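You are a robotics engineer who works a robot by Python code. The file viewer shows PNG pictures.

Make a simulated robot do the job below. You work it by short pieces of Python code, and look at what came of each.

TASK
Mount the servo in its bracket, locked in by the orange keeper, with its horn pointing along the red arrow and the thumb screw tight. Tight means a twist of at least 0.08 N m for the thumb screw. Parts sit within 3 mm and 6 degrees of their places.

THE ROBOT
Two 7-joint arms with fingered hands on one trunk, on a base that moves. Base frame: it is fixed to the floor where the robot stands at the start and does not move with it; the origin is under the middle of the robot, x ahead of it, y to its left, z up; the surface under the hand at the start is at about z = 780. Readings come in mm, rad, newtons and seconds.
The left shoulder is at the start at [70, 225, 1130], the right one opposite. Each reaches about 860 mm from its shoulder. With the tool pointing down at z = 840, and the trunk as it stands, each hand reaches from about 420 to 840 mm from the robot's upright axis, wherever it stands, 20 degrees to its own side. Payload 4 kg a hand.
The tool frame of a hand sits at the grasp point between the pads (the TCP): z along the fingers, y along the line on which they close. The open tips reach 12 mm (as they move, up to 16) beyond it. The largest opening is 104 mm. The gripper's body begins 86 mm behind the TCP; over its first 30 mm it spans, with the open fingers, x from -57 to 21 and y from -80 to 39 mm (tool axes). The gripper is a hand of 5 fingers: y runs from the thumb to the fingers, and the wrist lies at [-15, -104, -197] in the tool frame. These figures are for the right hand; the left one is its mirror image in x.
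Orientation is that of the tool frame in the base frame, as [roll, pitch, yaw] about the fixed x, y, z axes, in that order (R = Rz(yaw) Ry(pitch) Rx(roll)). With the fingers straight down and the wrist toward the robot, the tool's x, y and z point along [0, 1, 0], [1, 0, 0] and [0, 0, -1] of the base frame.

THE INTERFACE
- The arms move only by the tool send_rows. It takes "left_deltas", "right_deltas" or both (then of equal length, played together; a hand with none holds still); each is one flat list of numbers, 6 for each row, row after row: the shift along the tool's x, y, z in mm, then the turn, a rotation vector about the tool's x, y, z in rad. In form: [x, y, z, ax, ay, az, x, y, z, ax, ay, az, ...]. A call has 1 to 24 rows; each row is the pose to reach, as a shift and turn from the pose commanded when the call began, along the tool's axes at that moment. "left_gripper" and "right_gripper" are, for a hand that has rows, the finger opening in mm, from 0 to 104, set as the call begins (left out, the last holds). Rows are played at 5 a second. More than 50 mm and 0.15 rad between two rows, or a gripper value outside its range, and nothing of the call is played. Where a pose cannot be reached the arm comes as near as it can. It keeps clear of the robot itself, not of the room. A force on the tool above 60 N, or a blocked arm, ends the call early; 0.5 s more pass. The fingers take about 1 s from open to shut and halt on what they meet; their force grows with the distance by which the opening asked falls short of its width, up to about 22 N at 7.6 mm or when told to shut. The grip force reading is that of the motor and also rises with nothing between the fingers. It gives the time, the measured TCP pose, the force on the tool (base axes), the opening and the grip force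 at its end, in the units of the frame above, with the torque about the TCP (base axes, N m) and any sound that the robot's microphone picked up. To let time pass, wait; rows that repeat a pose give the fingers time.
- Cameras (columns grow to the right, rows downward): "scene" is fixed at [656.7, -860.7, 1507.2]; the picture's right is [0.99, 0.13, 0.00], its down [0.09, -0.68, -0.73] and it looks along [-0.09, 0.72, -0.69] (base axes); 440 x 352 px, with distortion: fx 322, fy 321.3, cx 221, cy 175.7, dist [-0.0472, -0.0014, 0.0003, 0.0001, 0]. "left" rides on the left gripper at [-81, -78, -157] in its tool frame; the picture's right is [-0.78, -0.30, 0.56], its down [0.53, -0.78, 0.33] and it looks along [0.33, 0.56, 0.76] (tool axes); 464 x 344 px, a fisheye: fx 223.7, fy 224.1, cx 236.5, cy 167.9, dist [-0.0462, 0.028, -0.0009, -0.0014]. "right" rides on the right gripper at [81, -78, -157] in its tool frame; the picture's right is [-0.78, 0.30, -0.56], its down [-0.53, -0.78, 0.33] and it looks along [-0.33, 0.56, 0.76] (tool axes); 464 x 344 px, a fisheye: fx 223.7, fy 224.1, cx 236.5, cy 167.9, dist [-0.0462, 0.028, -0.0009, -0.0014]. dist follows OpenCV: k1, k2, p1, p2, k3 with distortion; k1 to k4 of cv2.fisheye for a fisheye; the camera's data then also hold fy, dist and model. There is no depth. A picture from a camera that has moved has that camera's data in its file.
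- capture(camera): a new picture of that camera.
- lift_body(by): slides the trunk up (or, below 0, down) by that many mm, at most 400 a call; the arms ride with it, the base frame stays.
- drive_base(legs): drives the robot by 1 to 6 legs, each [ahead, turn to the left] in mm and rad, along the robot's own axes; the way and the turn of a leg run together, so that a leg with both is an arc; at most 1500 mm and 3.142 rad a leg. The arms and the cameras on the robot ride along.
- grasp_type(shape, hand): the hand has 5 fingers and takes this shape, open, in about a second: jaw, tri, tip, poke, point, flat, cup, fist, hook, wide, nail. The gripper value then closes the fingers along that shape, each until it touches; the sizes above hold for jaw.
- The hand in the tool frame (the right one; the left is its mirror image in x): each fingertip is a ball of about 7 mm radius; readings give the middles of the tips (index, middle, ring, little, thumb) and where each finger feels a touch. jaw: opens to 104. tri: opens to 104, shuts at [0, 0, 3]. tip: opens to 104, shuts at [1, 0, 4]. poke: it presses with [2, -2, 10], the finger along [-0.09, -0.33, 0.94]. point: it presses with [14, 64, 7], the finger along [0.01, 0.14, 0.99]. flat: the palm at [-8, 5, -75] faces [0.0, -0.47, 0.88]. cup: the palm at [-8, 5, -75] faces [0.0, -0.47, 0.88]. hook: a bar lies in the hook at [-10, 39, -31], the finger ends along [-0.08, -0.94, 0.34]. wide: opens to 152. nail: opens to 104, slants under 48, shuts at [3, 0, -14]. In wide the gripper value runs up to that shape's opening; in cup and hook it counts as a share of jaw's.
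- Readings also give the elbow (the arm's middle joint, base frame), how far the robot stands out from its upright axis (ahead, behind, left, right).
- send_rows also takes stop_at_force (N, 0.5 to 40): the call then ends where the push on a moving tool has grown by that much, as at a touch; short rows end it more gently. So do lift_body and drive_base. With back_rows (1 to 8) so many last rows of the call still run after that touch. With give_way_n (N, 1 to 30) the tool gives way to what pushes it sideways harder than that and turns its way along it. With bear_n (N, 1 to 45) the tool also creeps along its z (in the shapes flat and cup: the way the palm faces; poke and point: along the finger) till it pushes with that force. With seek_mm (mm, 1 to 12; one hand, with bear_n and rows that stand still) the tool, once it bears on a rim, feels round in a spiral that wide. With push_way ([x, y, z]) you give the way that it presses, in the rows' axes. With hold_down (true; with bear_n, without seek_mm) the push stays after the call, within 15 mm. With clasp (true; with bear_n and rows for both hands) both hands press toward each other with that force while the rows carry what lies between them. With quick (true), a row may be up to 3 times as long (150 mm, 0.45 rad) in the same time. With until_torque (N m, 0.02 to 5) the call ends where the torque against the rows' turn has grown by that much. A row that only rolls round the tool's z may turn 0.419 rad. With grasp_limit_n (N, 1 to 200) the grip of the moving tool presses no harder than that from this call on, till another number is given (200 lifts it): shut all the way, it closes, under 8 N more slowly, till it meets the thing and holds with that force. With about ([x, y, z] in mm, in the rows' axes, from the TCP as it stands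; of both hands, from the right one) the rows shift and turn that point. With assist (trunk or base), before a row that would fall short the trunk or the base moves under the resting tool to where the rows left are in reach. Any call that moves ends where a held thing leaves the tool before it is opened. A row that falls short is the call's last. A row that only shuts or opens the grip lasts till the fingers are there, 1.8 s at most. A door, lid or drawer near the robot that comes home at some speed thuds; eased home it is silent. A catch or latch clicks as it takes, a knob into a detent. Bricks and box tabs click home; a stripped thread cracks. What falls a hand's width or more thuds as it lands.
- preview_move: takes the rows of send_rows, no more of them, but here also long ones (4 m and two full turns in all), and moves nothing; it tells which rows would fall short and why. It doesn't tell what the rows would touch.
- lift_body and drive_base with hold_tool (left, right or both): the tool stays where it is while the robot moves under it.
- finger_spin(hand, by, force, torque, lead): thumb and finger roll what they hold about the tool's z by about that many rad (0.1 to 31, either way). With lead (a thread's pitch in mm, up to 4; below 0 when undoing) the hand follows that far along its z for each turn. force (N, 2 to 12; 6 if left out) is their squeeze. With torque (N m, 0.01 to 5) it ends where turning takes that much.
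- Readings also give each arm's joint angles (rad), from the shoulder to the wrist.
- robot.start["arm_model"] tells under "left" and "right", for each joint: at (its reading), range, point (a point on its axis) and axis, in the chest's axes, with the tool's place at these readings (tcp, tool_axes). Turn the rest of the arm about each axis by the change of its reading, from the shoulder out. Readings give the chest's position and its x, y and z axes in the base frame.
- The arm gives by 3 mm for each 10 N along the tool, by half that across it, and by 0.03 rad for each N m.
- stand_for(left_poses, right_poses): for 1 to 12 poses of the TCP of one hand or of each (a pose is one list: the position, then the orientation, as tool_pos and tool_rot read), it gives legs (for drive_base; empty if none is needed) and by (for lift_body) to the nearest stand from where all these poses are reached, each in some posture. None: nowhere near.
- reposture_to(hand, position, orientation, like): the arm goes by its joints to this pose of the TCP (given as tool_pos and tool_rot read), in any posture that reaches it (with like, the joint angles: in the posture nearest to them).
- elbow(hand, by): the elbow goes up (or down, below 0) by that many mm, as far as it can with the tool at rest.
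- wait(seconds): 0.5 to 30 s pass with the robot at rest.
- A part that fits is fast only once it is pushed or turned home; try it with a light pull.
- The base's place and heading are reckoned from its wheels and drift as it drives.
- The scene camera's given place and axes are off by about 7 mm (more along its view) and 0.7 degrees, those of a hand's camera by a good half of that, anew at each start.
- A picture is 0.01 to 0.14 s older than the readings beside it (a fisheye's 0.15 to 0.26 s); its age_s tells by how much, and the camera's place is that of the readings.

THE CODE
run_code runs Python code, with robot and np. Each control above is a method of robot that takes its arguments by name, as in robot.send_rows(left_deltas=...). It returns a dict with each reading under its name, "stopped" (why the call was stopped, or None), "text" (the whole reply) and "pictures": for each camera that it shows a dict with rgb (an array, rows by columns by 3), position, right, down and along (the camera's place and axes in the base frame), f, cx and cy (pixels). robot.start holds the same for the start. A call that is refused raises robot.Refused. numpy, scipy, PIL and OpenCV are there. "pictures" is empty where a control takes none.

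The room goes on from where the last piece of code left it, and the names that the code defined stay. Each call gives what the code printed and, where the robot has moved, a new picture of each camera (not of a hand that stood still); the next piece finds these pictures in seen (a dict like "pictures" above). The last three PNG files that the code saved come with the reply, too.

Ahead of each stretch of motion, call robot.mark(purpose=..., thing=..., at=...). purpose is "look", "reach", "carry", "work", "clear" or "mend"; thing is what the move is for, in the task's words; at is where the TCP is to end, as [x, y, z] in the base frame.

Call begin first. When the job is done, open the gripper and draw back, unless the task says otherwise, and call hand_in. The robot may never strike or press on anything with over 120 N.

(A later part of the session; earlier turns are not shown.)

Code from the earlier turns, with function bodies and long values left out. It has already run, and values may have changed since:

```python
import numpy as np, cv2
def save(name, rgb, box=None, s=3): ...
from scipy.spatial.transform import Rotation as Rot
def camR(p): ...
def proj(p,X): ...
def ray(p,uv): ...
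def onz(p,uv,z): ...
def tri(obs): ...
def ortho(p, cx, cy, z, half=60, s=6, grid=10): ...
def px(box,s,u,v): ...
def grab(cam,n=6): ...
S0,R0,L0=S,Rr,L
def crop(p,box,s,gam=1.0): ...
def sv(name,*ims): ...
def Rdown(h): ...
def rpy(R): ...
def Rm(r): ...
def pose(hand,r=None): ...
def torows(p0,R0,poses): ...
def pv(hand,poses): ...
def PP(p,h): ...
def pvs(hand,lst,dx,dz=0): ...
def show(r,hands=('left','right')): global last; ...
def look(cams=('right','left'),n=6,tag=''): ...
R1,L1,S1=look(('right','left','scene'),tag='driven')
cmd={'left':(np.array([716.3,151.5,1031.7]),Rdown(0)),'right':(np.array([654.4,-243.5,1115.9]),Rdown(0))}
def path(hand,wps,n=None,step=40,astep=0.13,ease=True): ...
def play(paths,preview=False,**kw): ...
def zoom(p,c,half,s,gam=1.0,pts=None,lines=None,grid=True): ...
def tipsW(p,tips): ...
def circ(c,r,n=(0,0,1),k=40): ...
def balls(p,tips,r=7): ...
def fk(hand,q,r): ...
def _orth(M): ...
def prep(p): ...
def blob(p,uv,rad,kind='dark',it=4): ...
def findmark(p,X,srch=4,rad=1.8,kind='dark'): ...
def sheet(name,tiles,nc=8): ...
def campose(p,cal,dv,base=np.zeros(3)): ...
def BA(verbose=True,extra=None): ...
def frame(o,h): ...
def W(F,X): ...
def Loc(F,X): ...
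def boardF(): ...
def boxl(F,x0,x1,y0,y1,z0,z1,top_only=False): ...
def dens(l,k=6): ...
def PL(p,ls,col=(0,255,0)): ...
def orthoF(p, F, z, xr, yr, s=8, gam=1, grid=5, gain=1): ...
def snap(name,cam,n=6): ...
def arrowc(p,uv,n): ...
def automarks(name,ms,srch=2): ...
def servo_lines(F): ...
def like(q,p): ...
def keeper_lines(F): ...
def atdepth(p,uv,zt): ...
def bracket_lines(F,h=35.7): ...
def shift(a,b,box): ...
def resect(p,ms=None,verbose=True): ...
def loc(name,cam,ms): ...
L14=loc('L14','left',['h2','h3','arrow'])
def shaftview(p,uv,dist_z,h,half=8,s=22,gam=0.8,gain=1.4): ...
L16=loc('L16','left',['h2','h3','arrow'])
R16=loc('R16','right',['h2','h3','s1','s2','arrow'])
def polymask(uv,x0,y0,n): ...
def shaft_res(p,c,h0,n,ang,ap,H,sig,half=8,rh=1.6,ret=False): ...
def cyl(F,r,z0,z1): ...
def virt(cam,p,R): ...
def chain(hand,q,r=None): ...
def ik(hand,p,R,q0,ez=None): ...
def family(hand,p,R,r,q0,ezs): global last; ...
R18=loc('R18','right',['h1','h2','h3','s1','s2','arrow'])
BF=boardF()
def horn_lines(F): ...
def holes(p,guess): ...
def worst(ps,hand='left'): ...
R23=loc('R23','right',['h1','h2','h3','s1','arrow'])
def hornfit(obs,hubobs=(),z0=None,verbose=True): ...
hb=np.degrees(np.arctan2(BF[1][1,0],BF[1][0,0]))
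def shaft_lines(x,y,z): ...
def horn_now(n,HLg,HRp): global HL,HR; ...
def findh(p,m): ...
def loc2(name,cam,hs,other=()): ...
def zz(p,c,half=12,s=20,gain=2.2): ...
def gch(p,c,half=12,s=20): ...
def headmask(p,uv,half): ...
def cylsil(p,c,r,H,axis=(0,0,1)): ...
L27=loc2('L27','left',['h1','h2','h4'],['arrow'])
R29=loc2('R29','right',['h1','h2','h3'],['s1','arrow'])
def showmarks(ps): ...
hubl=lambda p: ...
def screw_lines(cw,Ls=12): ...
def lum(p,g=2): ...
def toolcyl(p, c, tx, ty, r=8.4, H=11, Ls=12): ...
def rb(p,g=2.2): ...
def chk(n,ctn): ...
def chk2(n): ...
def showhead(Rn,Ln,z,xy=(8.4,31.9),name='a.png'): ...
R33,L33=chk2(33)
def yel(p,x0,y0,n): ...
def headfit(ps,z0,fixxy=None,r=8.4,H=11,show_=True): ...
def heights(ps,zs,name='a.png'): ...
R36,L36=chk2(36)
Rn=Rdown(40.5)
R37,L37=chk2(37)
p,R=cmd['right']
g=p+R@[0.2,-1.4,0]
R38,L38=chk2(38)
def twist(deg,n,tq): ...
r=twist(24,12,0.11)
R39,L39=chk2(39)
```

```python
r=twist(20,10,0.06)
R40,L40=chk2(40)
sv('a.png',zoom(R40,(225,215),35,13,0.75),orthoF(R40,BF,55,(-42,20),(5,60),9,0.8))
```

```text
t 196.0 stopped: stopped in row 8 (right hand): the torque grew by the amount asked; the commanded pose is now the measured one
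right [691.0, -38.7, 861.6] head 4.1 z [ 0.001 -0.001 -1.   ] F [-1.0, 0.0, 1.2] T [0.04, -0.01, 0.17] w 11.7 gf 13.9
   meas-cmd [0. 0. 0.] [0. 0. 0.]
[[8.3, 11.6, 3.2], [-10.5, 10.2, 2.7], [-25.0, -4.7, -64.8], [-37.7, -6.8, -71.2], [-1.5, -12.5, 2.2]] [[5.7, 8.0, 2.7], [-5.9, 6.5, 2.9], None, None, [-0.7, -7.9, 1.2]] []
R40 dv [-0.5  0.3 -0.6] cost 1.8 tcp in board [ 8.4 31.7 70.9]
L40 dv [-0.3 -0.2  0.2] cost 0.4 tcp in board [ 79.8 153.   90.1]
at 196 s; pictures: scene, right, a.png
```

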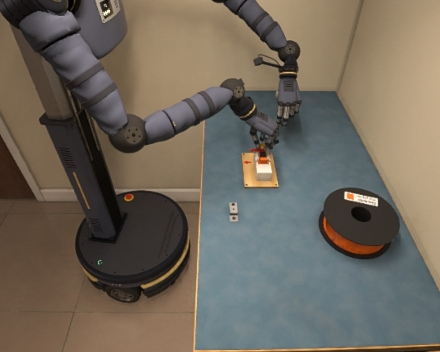

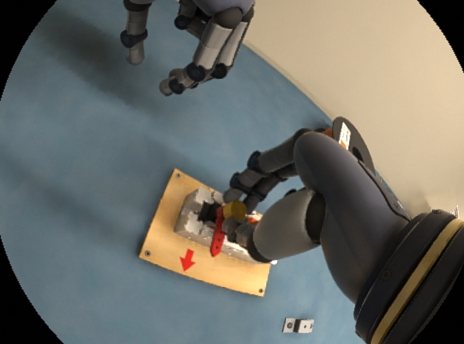

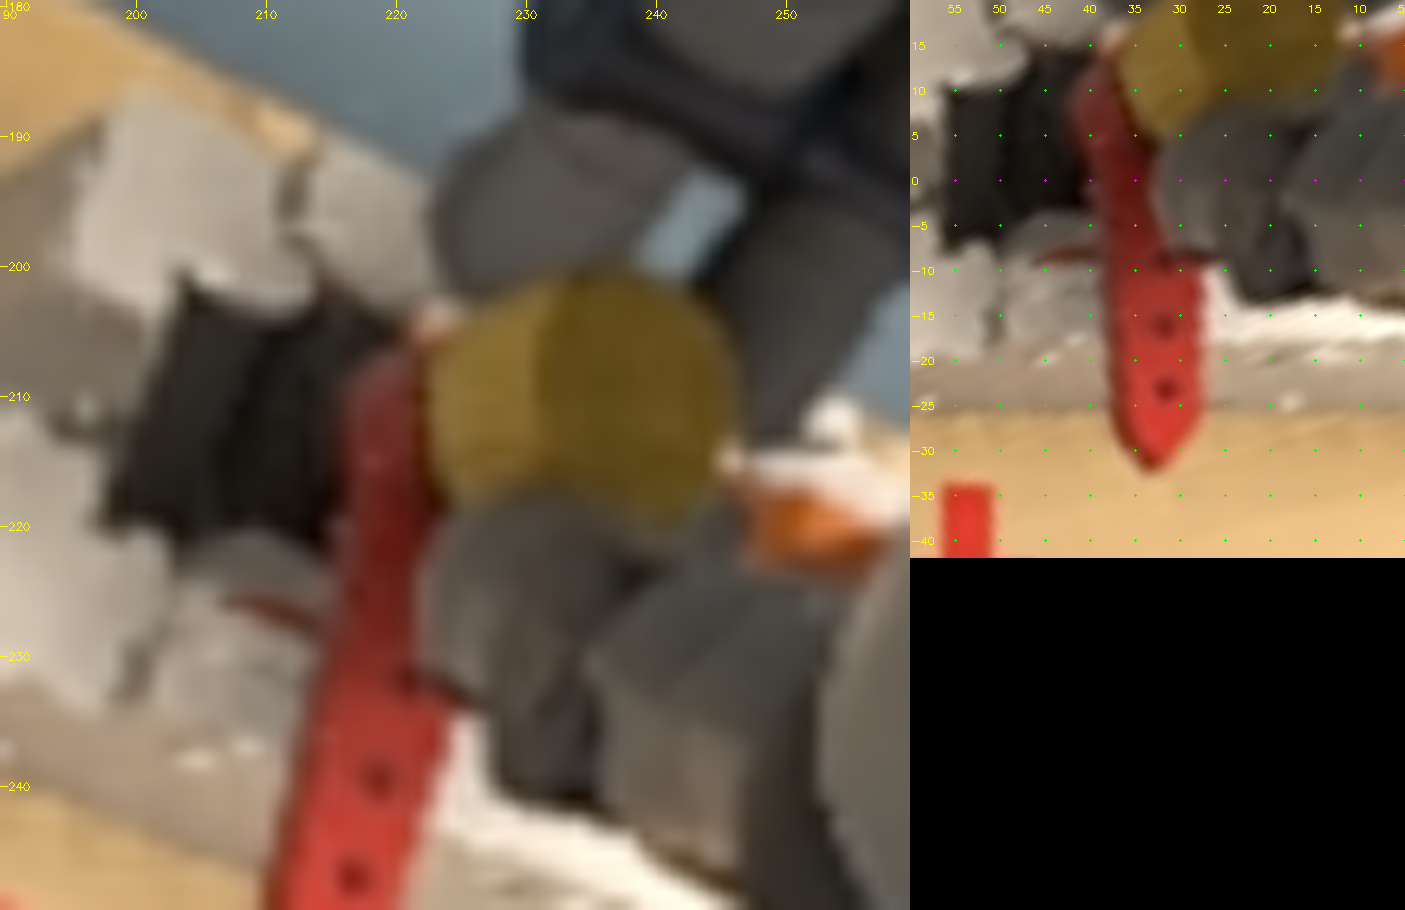

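```python
p,R=cmd['right']
e=p+[-25,-95,85]
robot.mark(purpose='clear',thing='thumb screw',at=[float(x) for x in e])
ps=[(p,R),(p+[0,0,0.5],R),(p+[0,0,3],R),(p+[0,0,14],R),(p+[-1,-5,34],R),(p+[-7,-26,56],R),(p+[-15,-56,73],R),(p+[-22,-83,82],R),(e,R)]
r=play({'right':ps},right_gripper=45); print(r['text'].split('chest axes')[1],[l for l in r['text'].split('\n') if 'sound' in l or 'leant' in l])
R41=loc2('R41','right',['h1','h2','h3','h4'],['arrow']); L41=loc2('L41','left',['h1','h2','h4'],['arrow']); S41=grab('scene'); like(S41,S1)
F=frame(W(BF,[8.5,31.8,55]),hb+180); P=W(F,[[18,0,0],[25,0,0],[32,0,0]])
HR=holes(R41,proj(R41,P)); print(Loc(BF,onz(R41,HR,BF[0][2]+55)).round(2))
sv('a.png',zoom(R41,proj(R41,W(BF,[0,15,40])),48,10,0.85),zoom(L41,proj(L41,W(BF,[0,20,45])),40,12,0.85))
sv('b.png',orthoF(R41,BF,55,(-42,35),(-30,60),8,0.9),orthoF(R41,BF,53.7,(-15,35),(-35,15),10,0.9),orthoF(L41,BF,53.7,(-15,35),(-35,15),10,0.9))
sv('c.png',crop(S0,(190,80,440,352),3),crop(S41,(190,80,440,352),3))
```

```text
t 199.2 stopped: None
right [663.9, -133.2, 944.7] head 3.9 z [ 0.003  0.    -1.   ] F [-0.9, -0.4, 0.8] T [0.01, 0.01, -0.04] w 45.2 gf 0.1
   meas-cmd [-2.1  0.5 -1.9] [ 0.0011 -0.0019 -0.004 ]
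: [[1.0, -0.0008, -0.0001], [0.0008, 1.0, 0.0002], [0.0001, -0.0002, 1.0]]
stops so far: 1 []
R41 dv [0.6 1.8 0.1] cost 3.4 tcp in board [-29.7 -56.8 154.8]
L41 dv [-0.2 -0.6 -0.2] cost 7.5 tcp in board [ 79.9 152.5  89.6]
[[ -8.94  31.3   55.  ]
 [-16.21  31.23  55.  ]
 [-23.1   31.32  55.  ]]
at 199 s; pictures: scene, right, a.png, b.png, c.png
```

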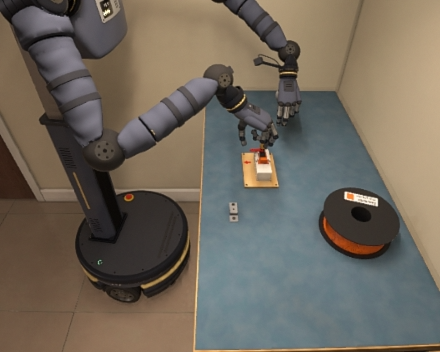

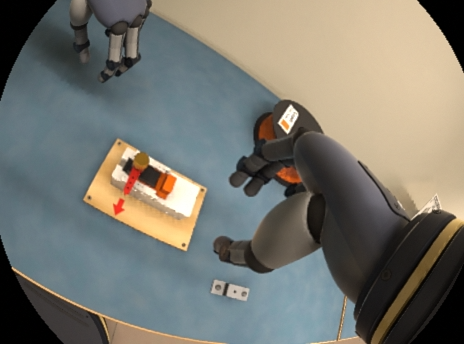

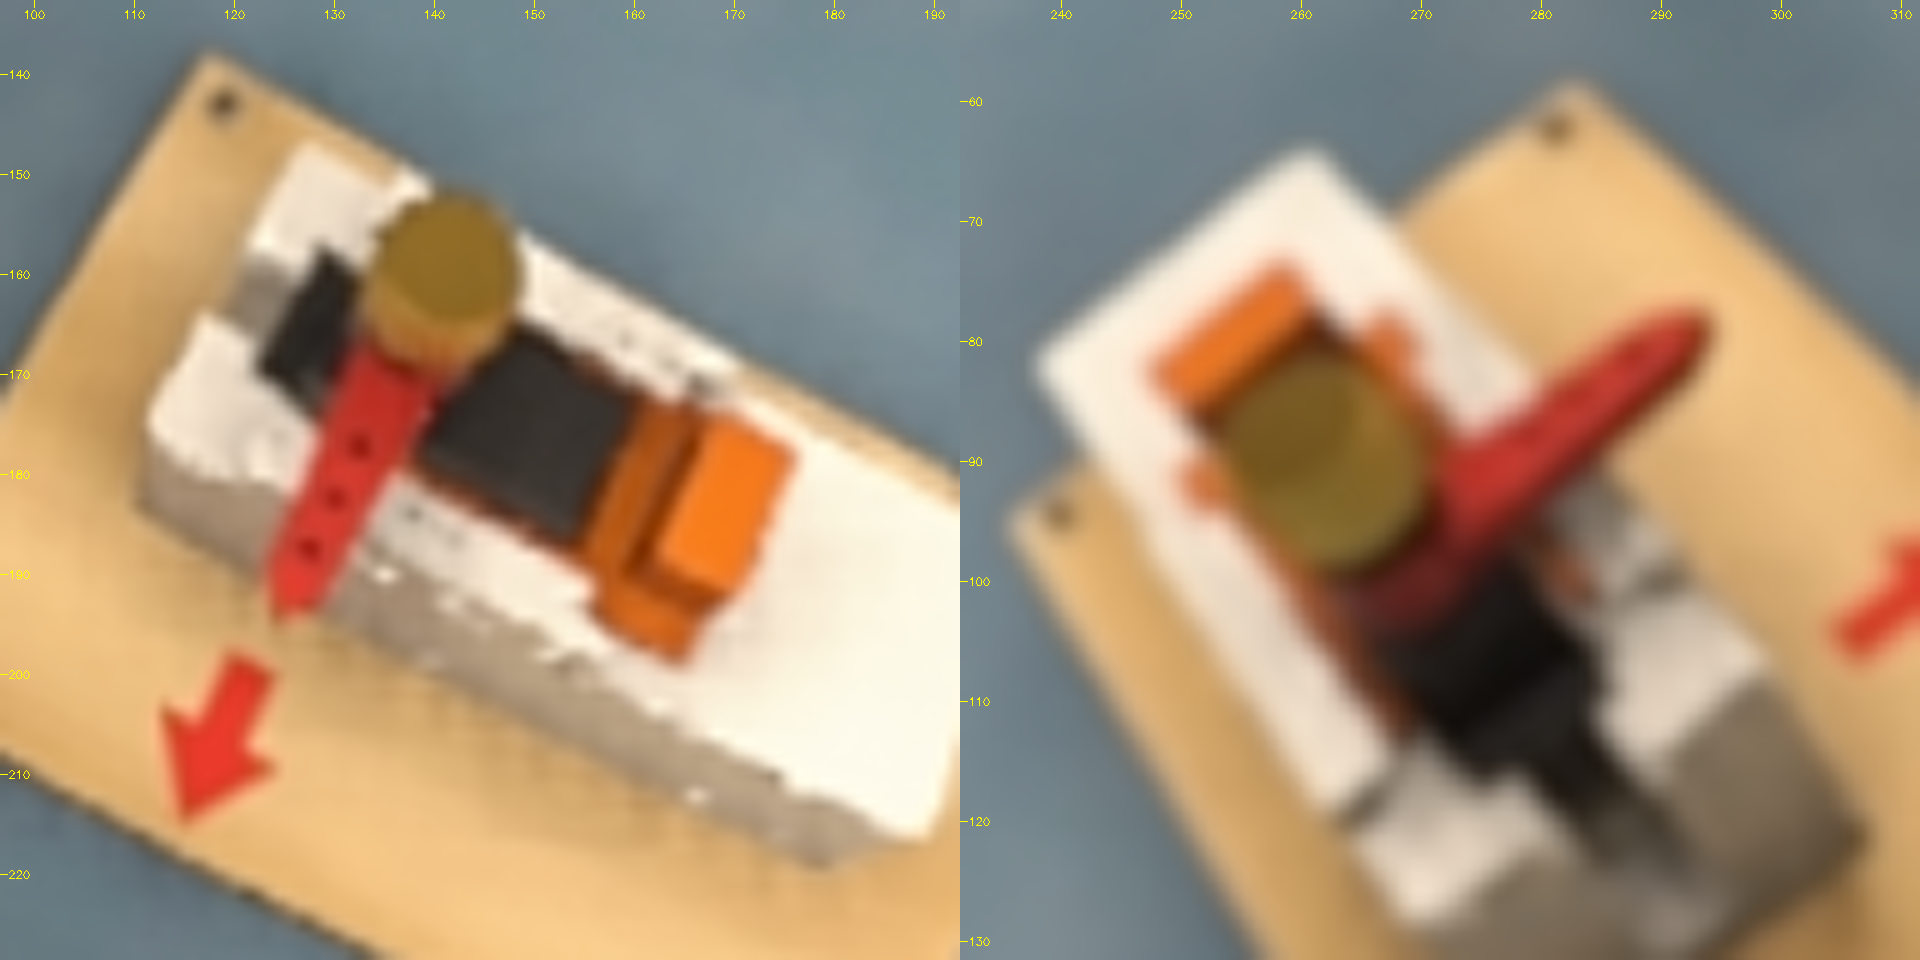

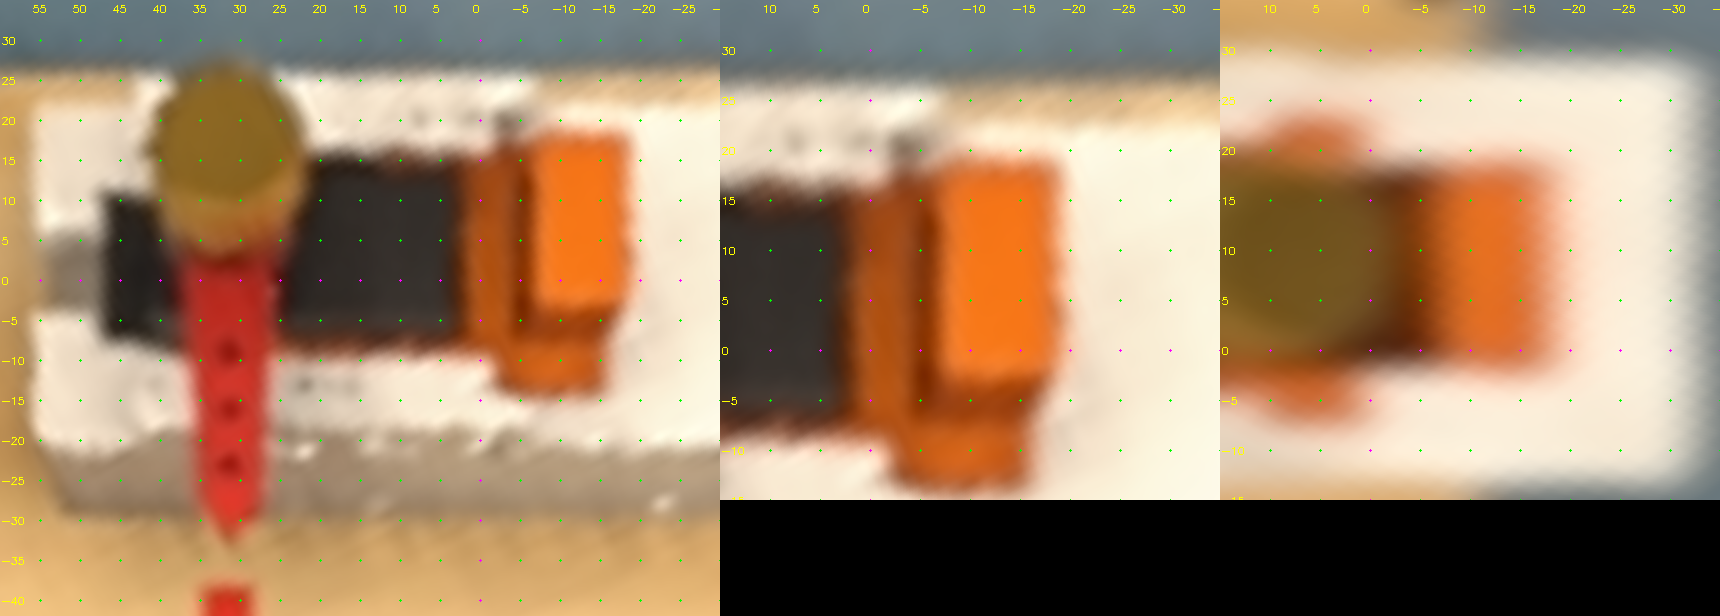

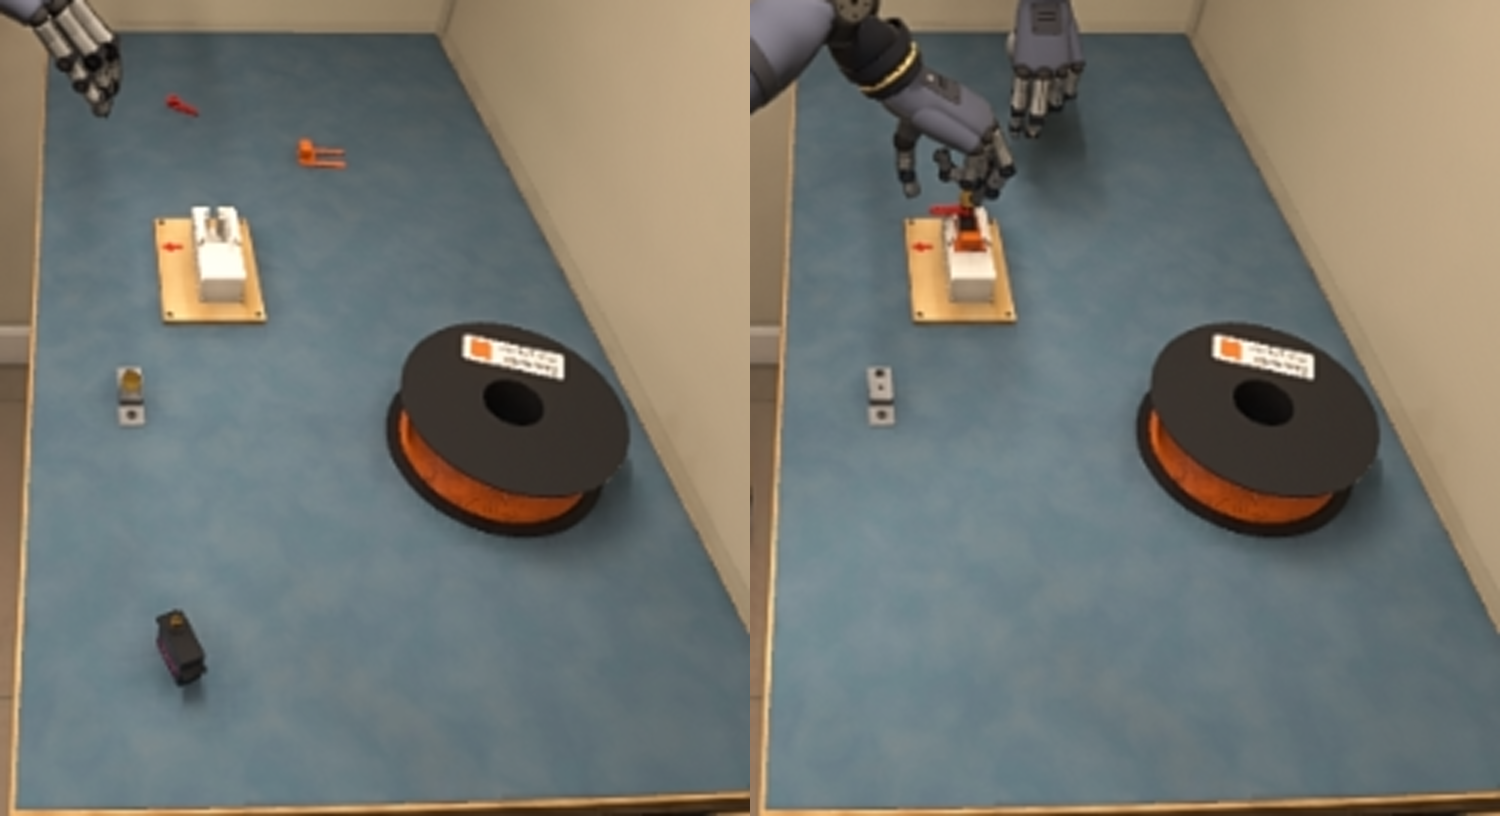

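```python
ps=[L14,L16,R16,R18,R23,R29,L27,L33,L37,L41,R41,R36]
ims=[]
for p in ps:
    im=orthoF(p,BF,54.5,(-10,28),(-28,10),10,0.9); cv2.putText(im,p['tag'],(300,370),0,0.7,(0,0,255),2); ims.append(im)
sheet('e.png',ims,4)
```

```text
at 199 s; pictures: e.png
```

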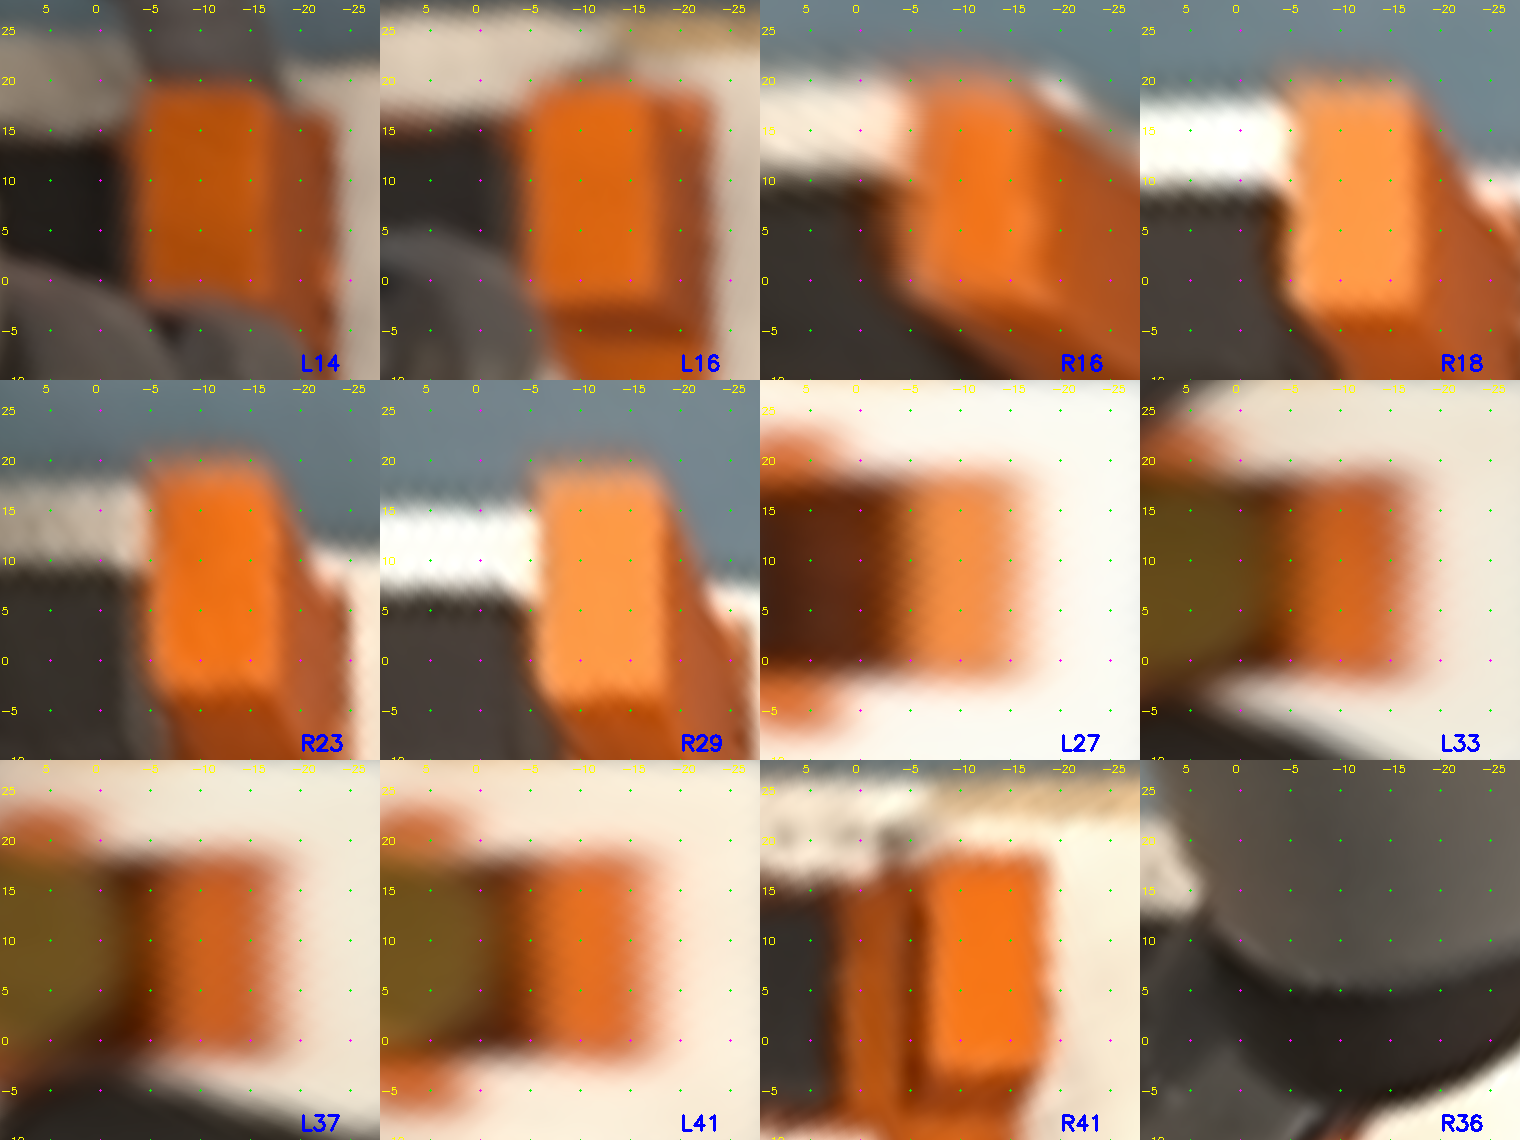

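```python
from PIL import Image
import numpy as np
ims=[]
for c in ['scene','left','right']:
    r=robot.capture(camera=c)
    p=r['pictures'][c]
    im=Image.fromarray(p['rgb'].astype(np.uint8))
    im=im.resize((im.width*3,im.height*3),Image.LANCZOS)
    im.save(f'/tmp/final_{c}.png')
print(r['text'][:1500])
```

```text
taken
at 199 s; pictures: final_scene.png, final_left.png, final_right.png
```

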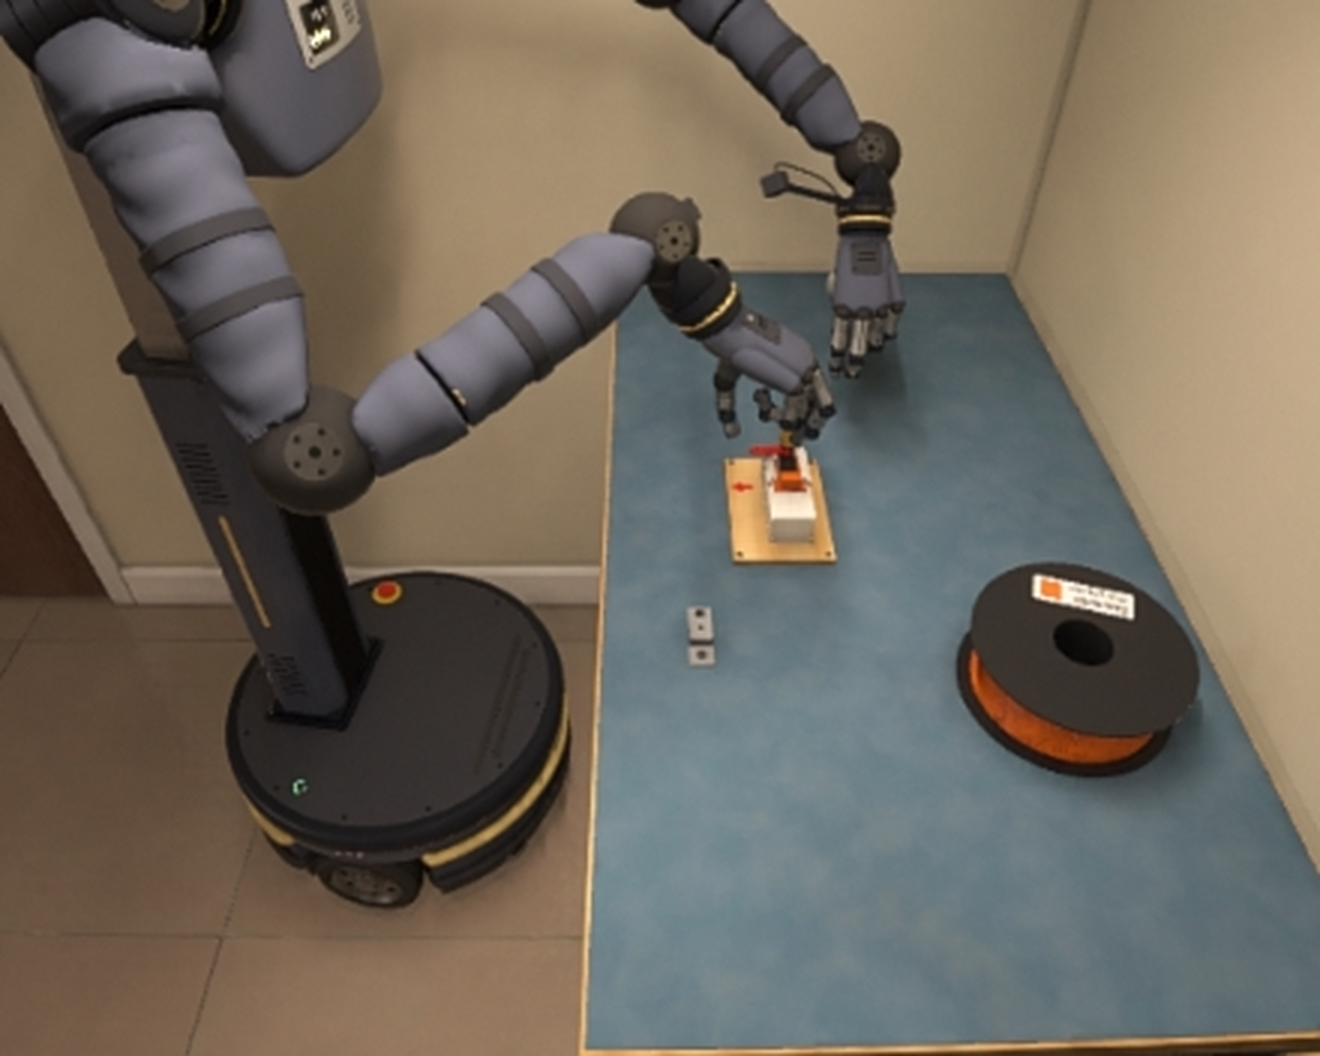

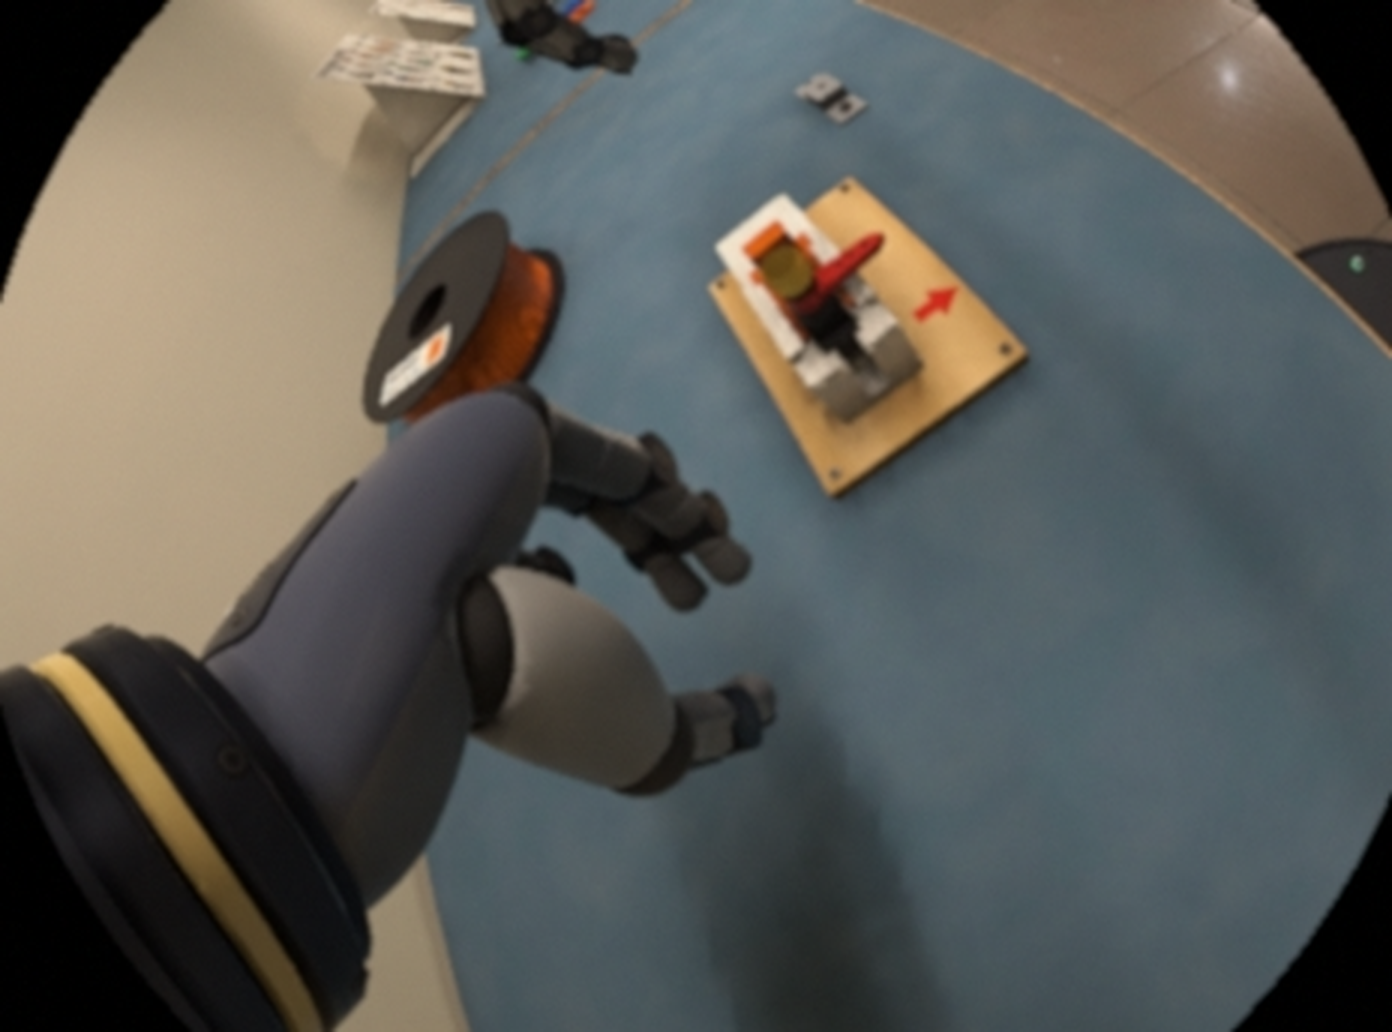

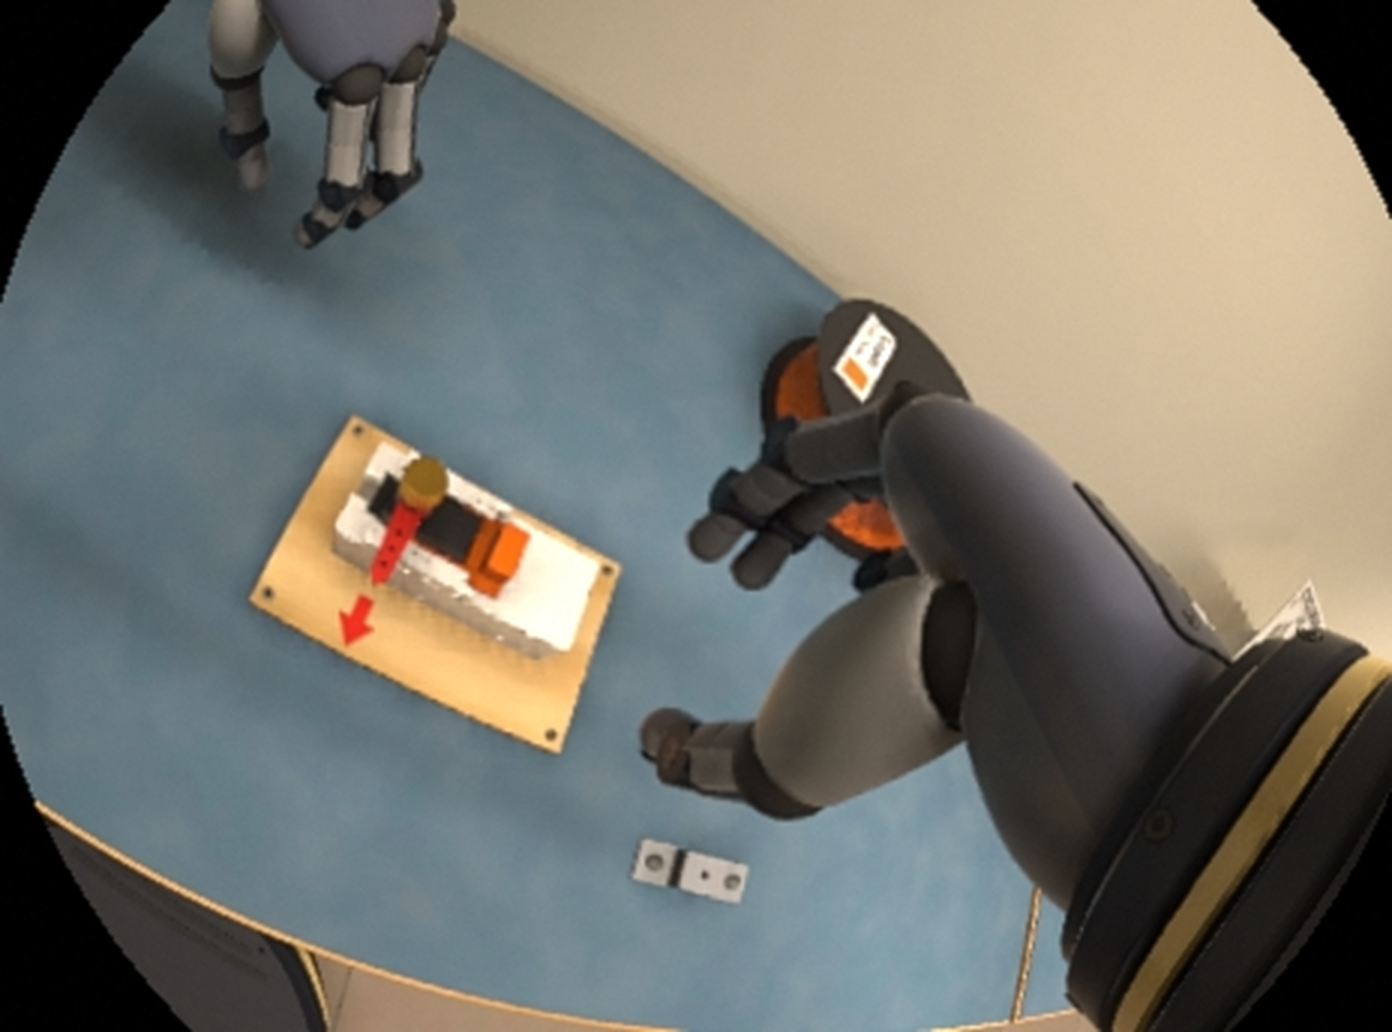

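```python
acc={}
for c in ['left','right']:
    a=[robot.capture(camera=c)['pictures'][c]['rgb'].astype(float) for _ in range(6)]
    acc[c]=np.mean(a,0)
im=Image.fromarray(acc['right'].clip(0,255).astype(np.uint8)).crop((100,135,210,230)).resize((1320,1140),Image.BICUBIC); im.save('/tmp/fr.png')
im=Image.fromarray(acc['left'].clip(0,255).astype(np.uint8)).crop((228,55,338,150)).resize((1320,1140),Image.BICUBIC); im.save('/tmp/fl.png')
```

```text
at 199 s; pictures: fr.png, fl.png
```

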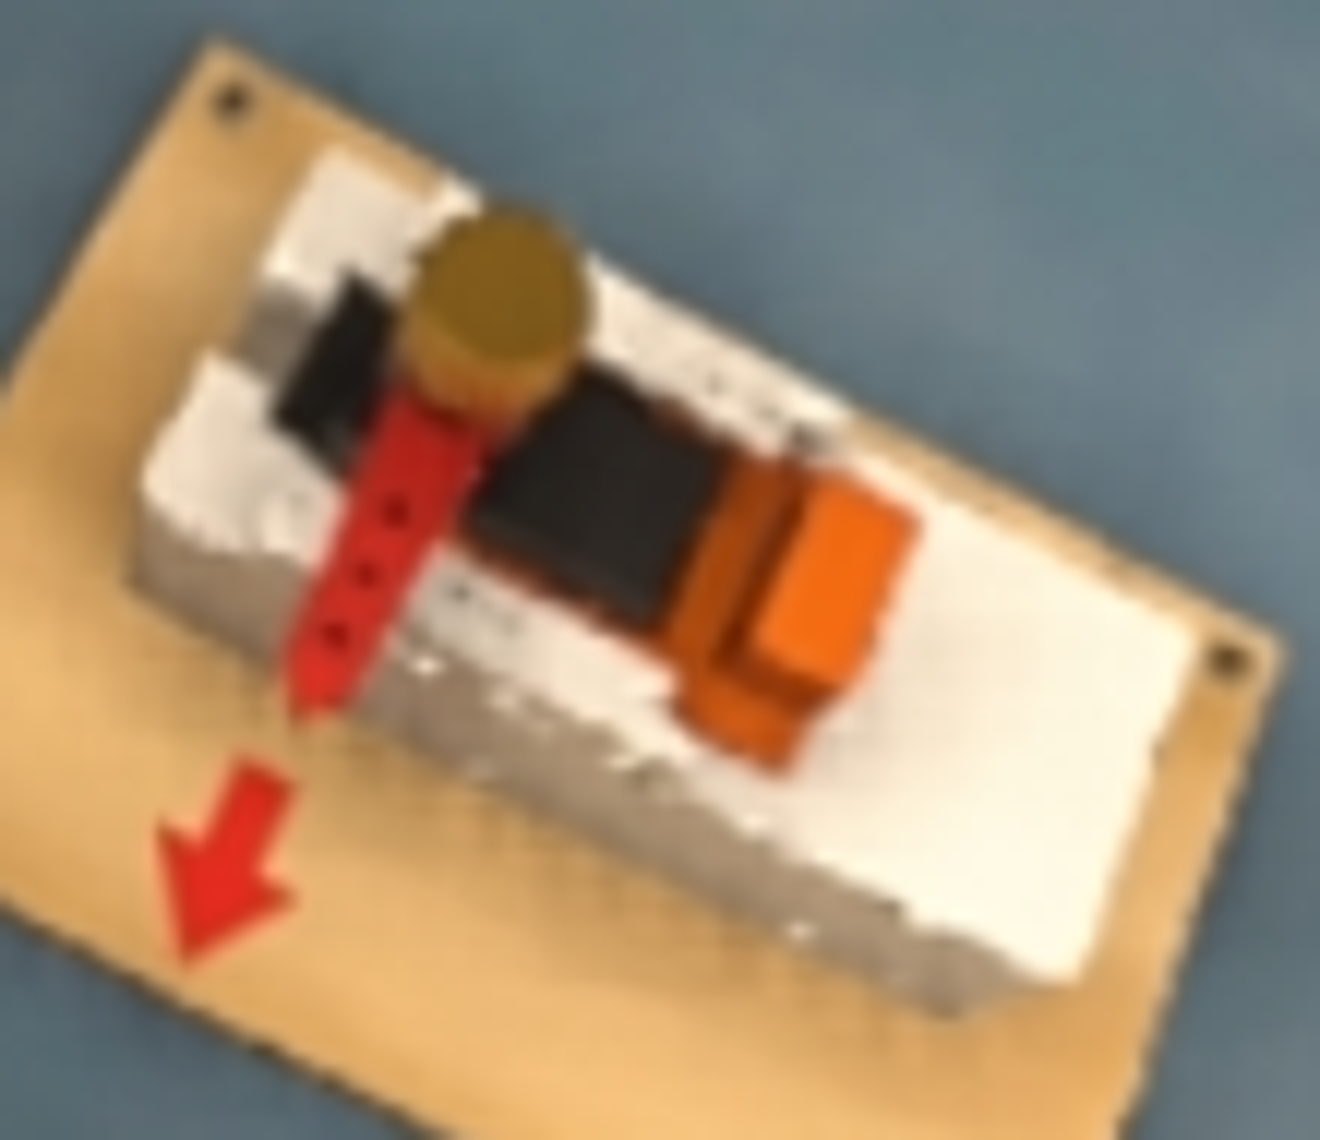

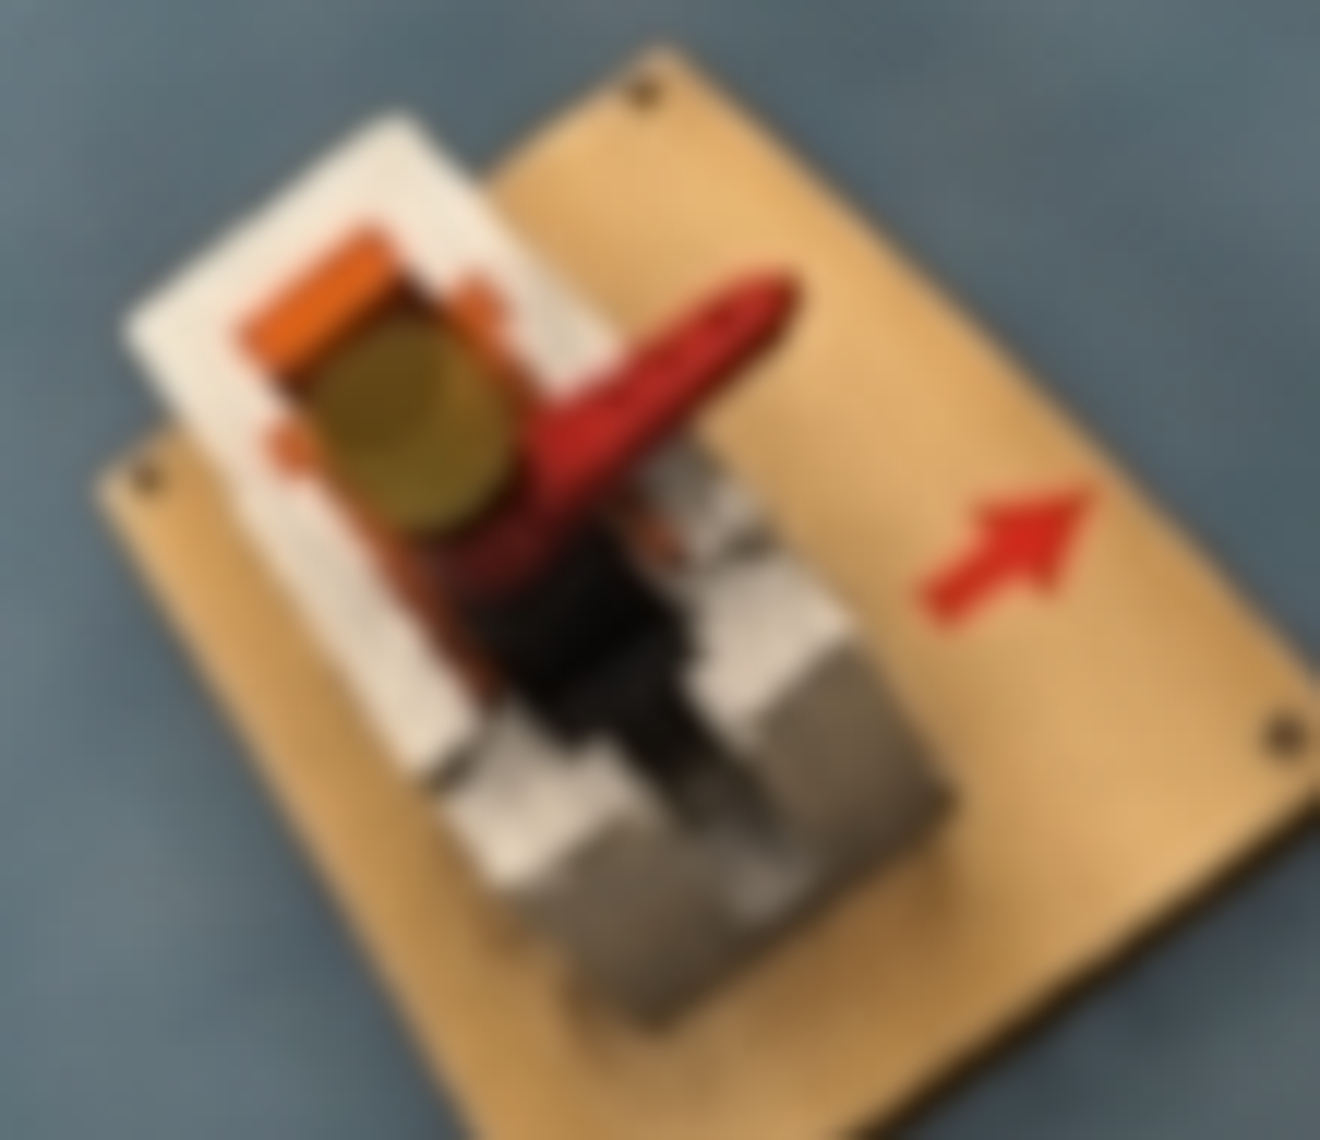

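Request:
hand_in()

```text
Handed in.
```

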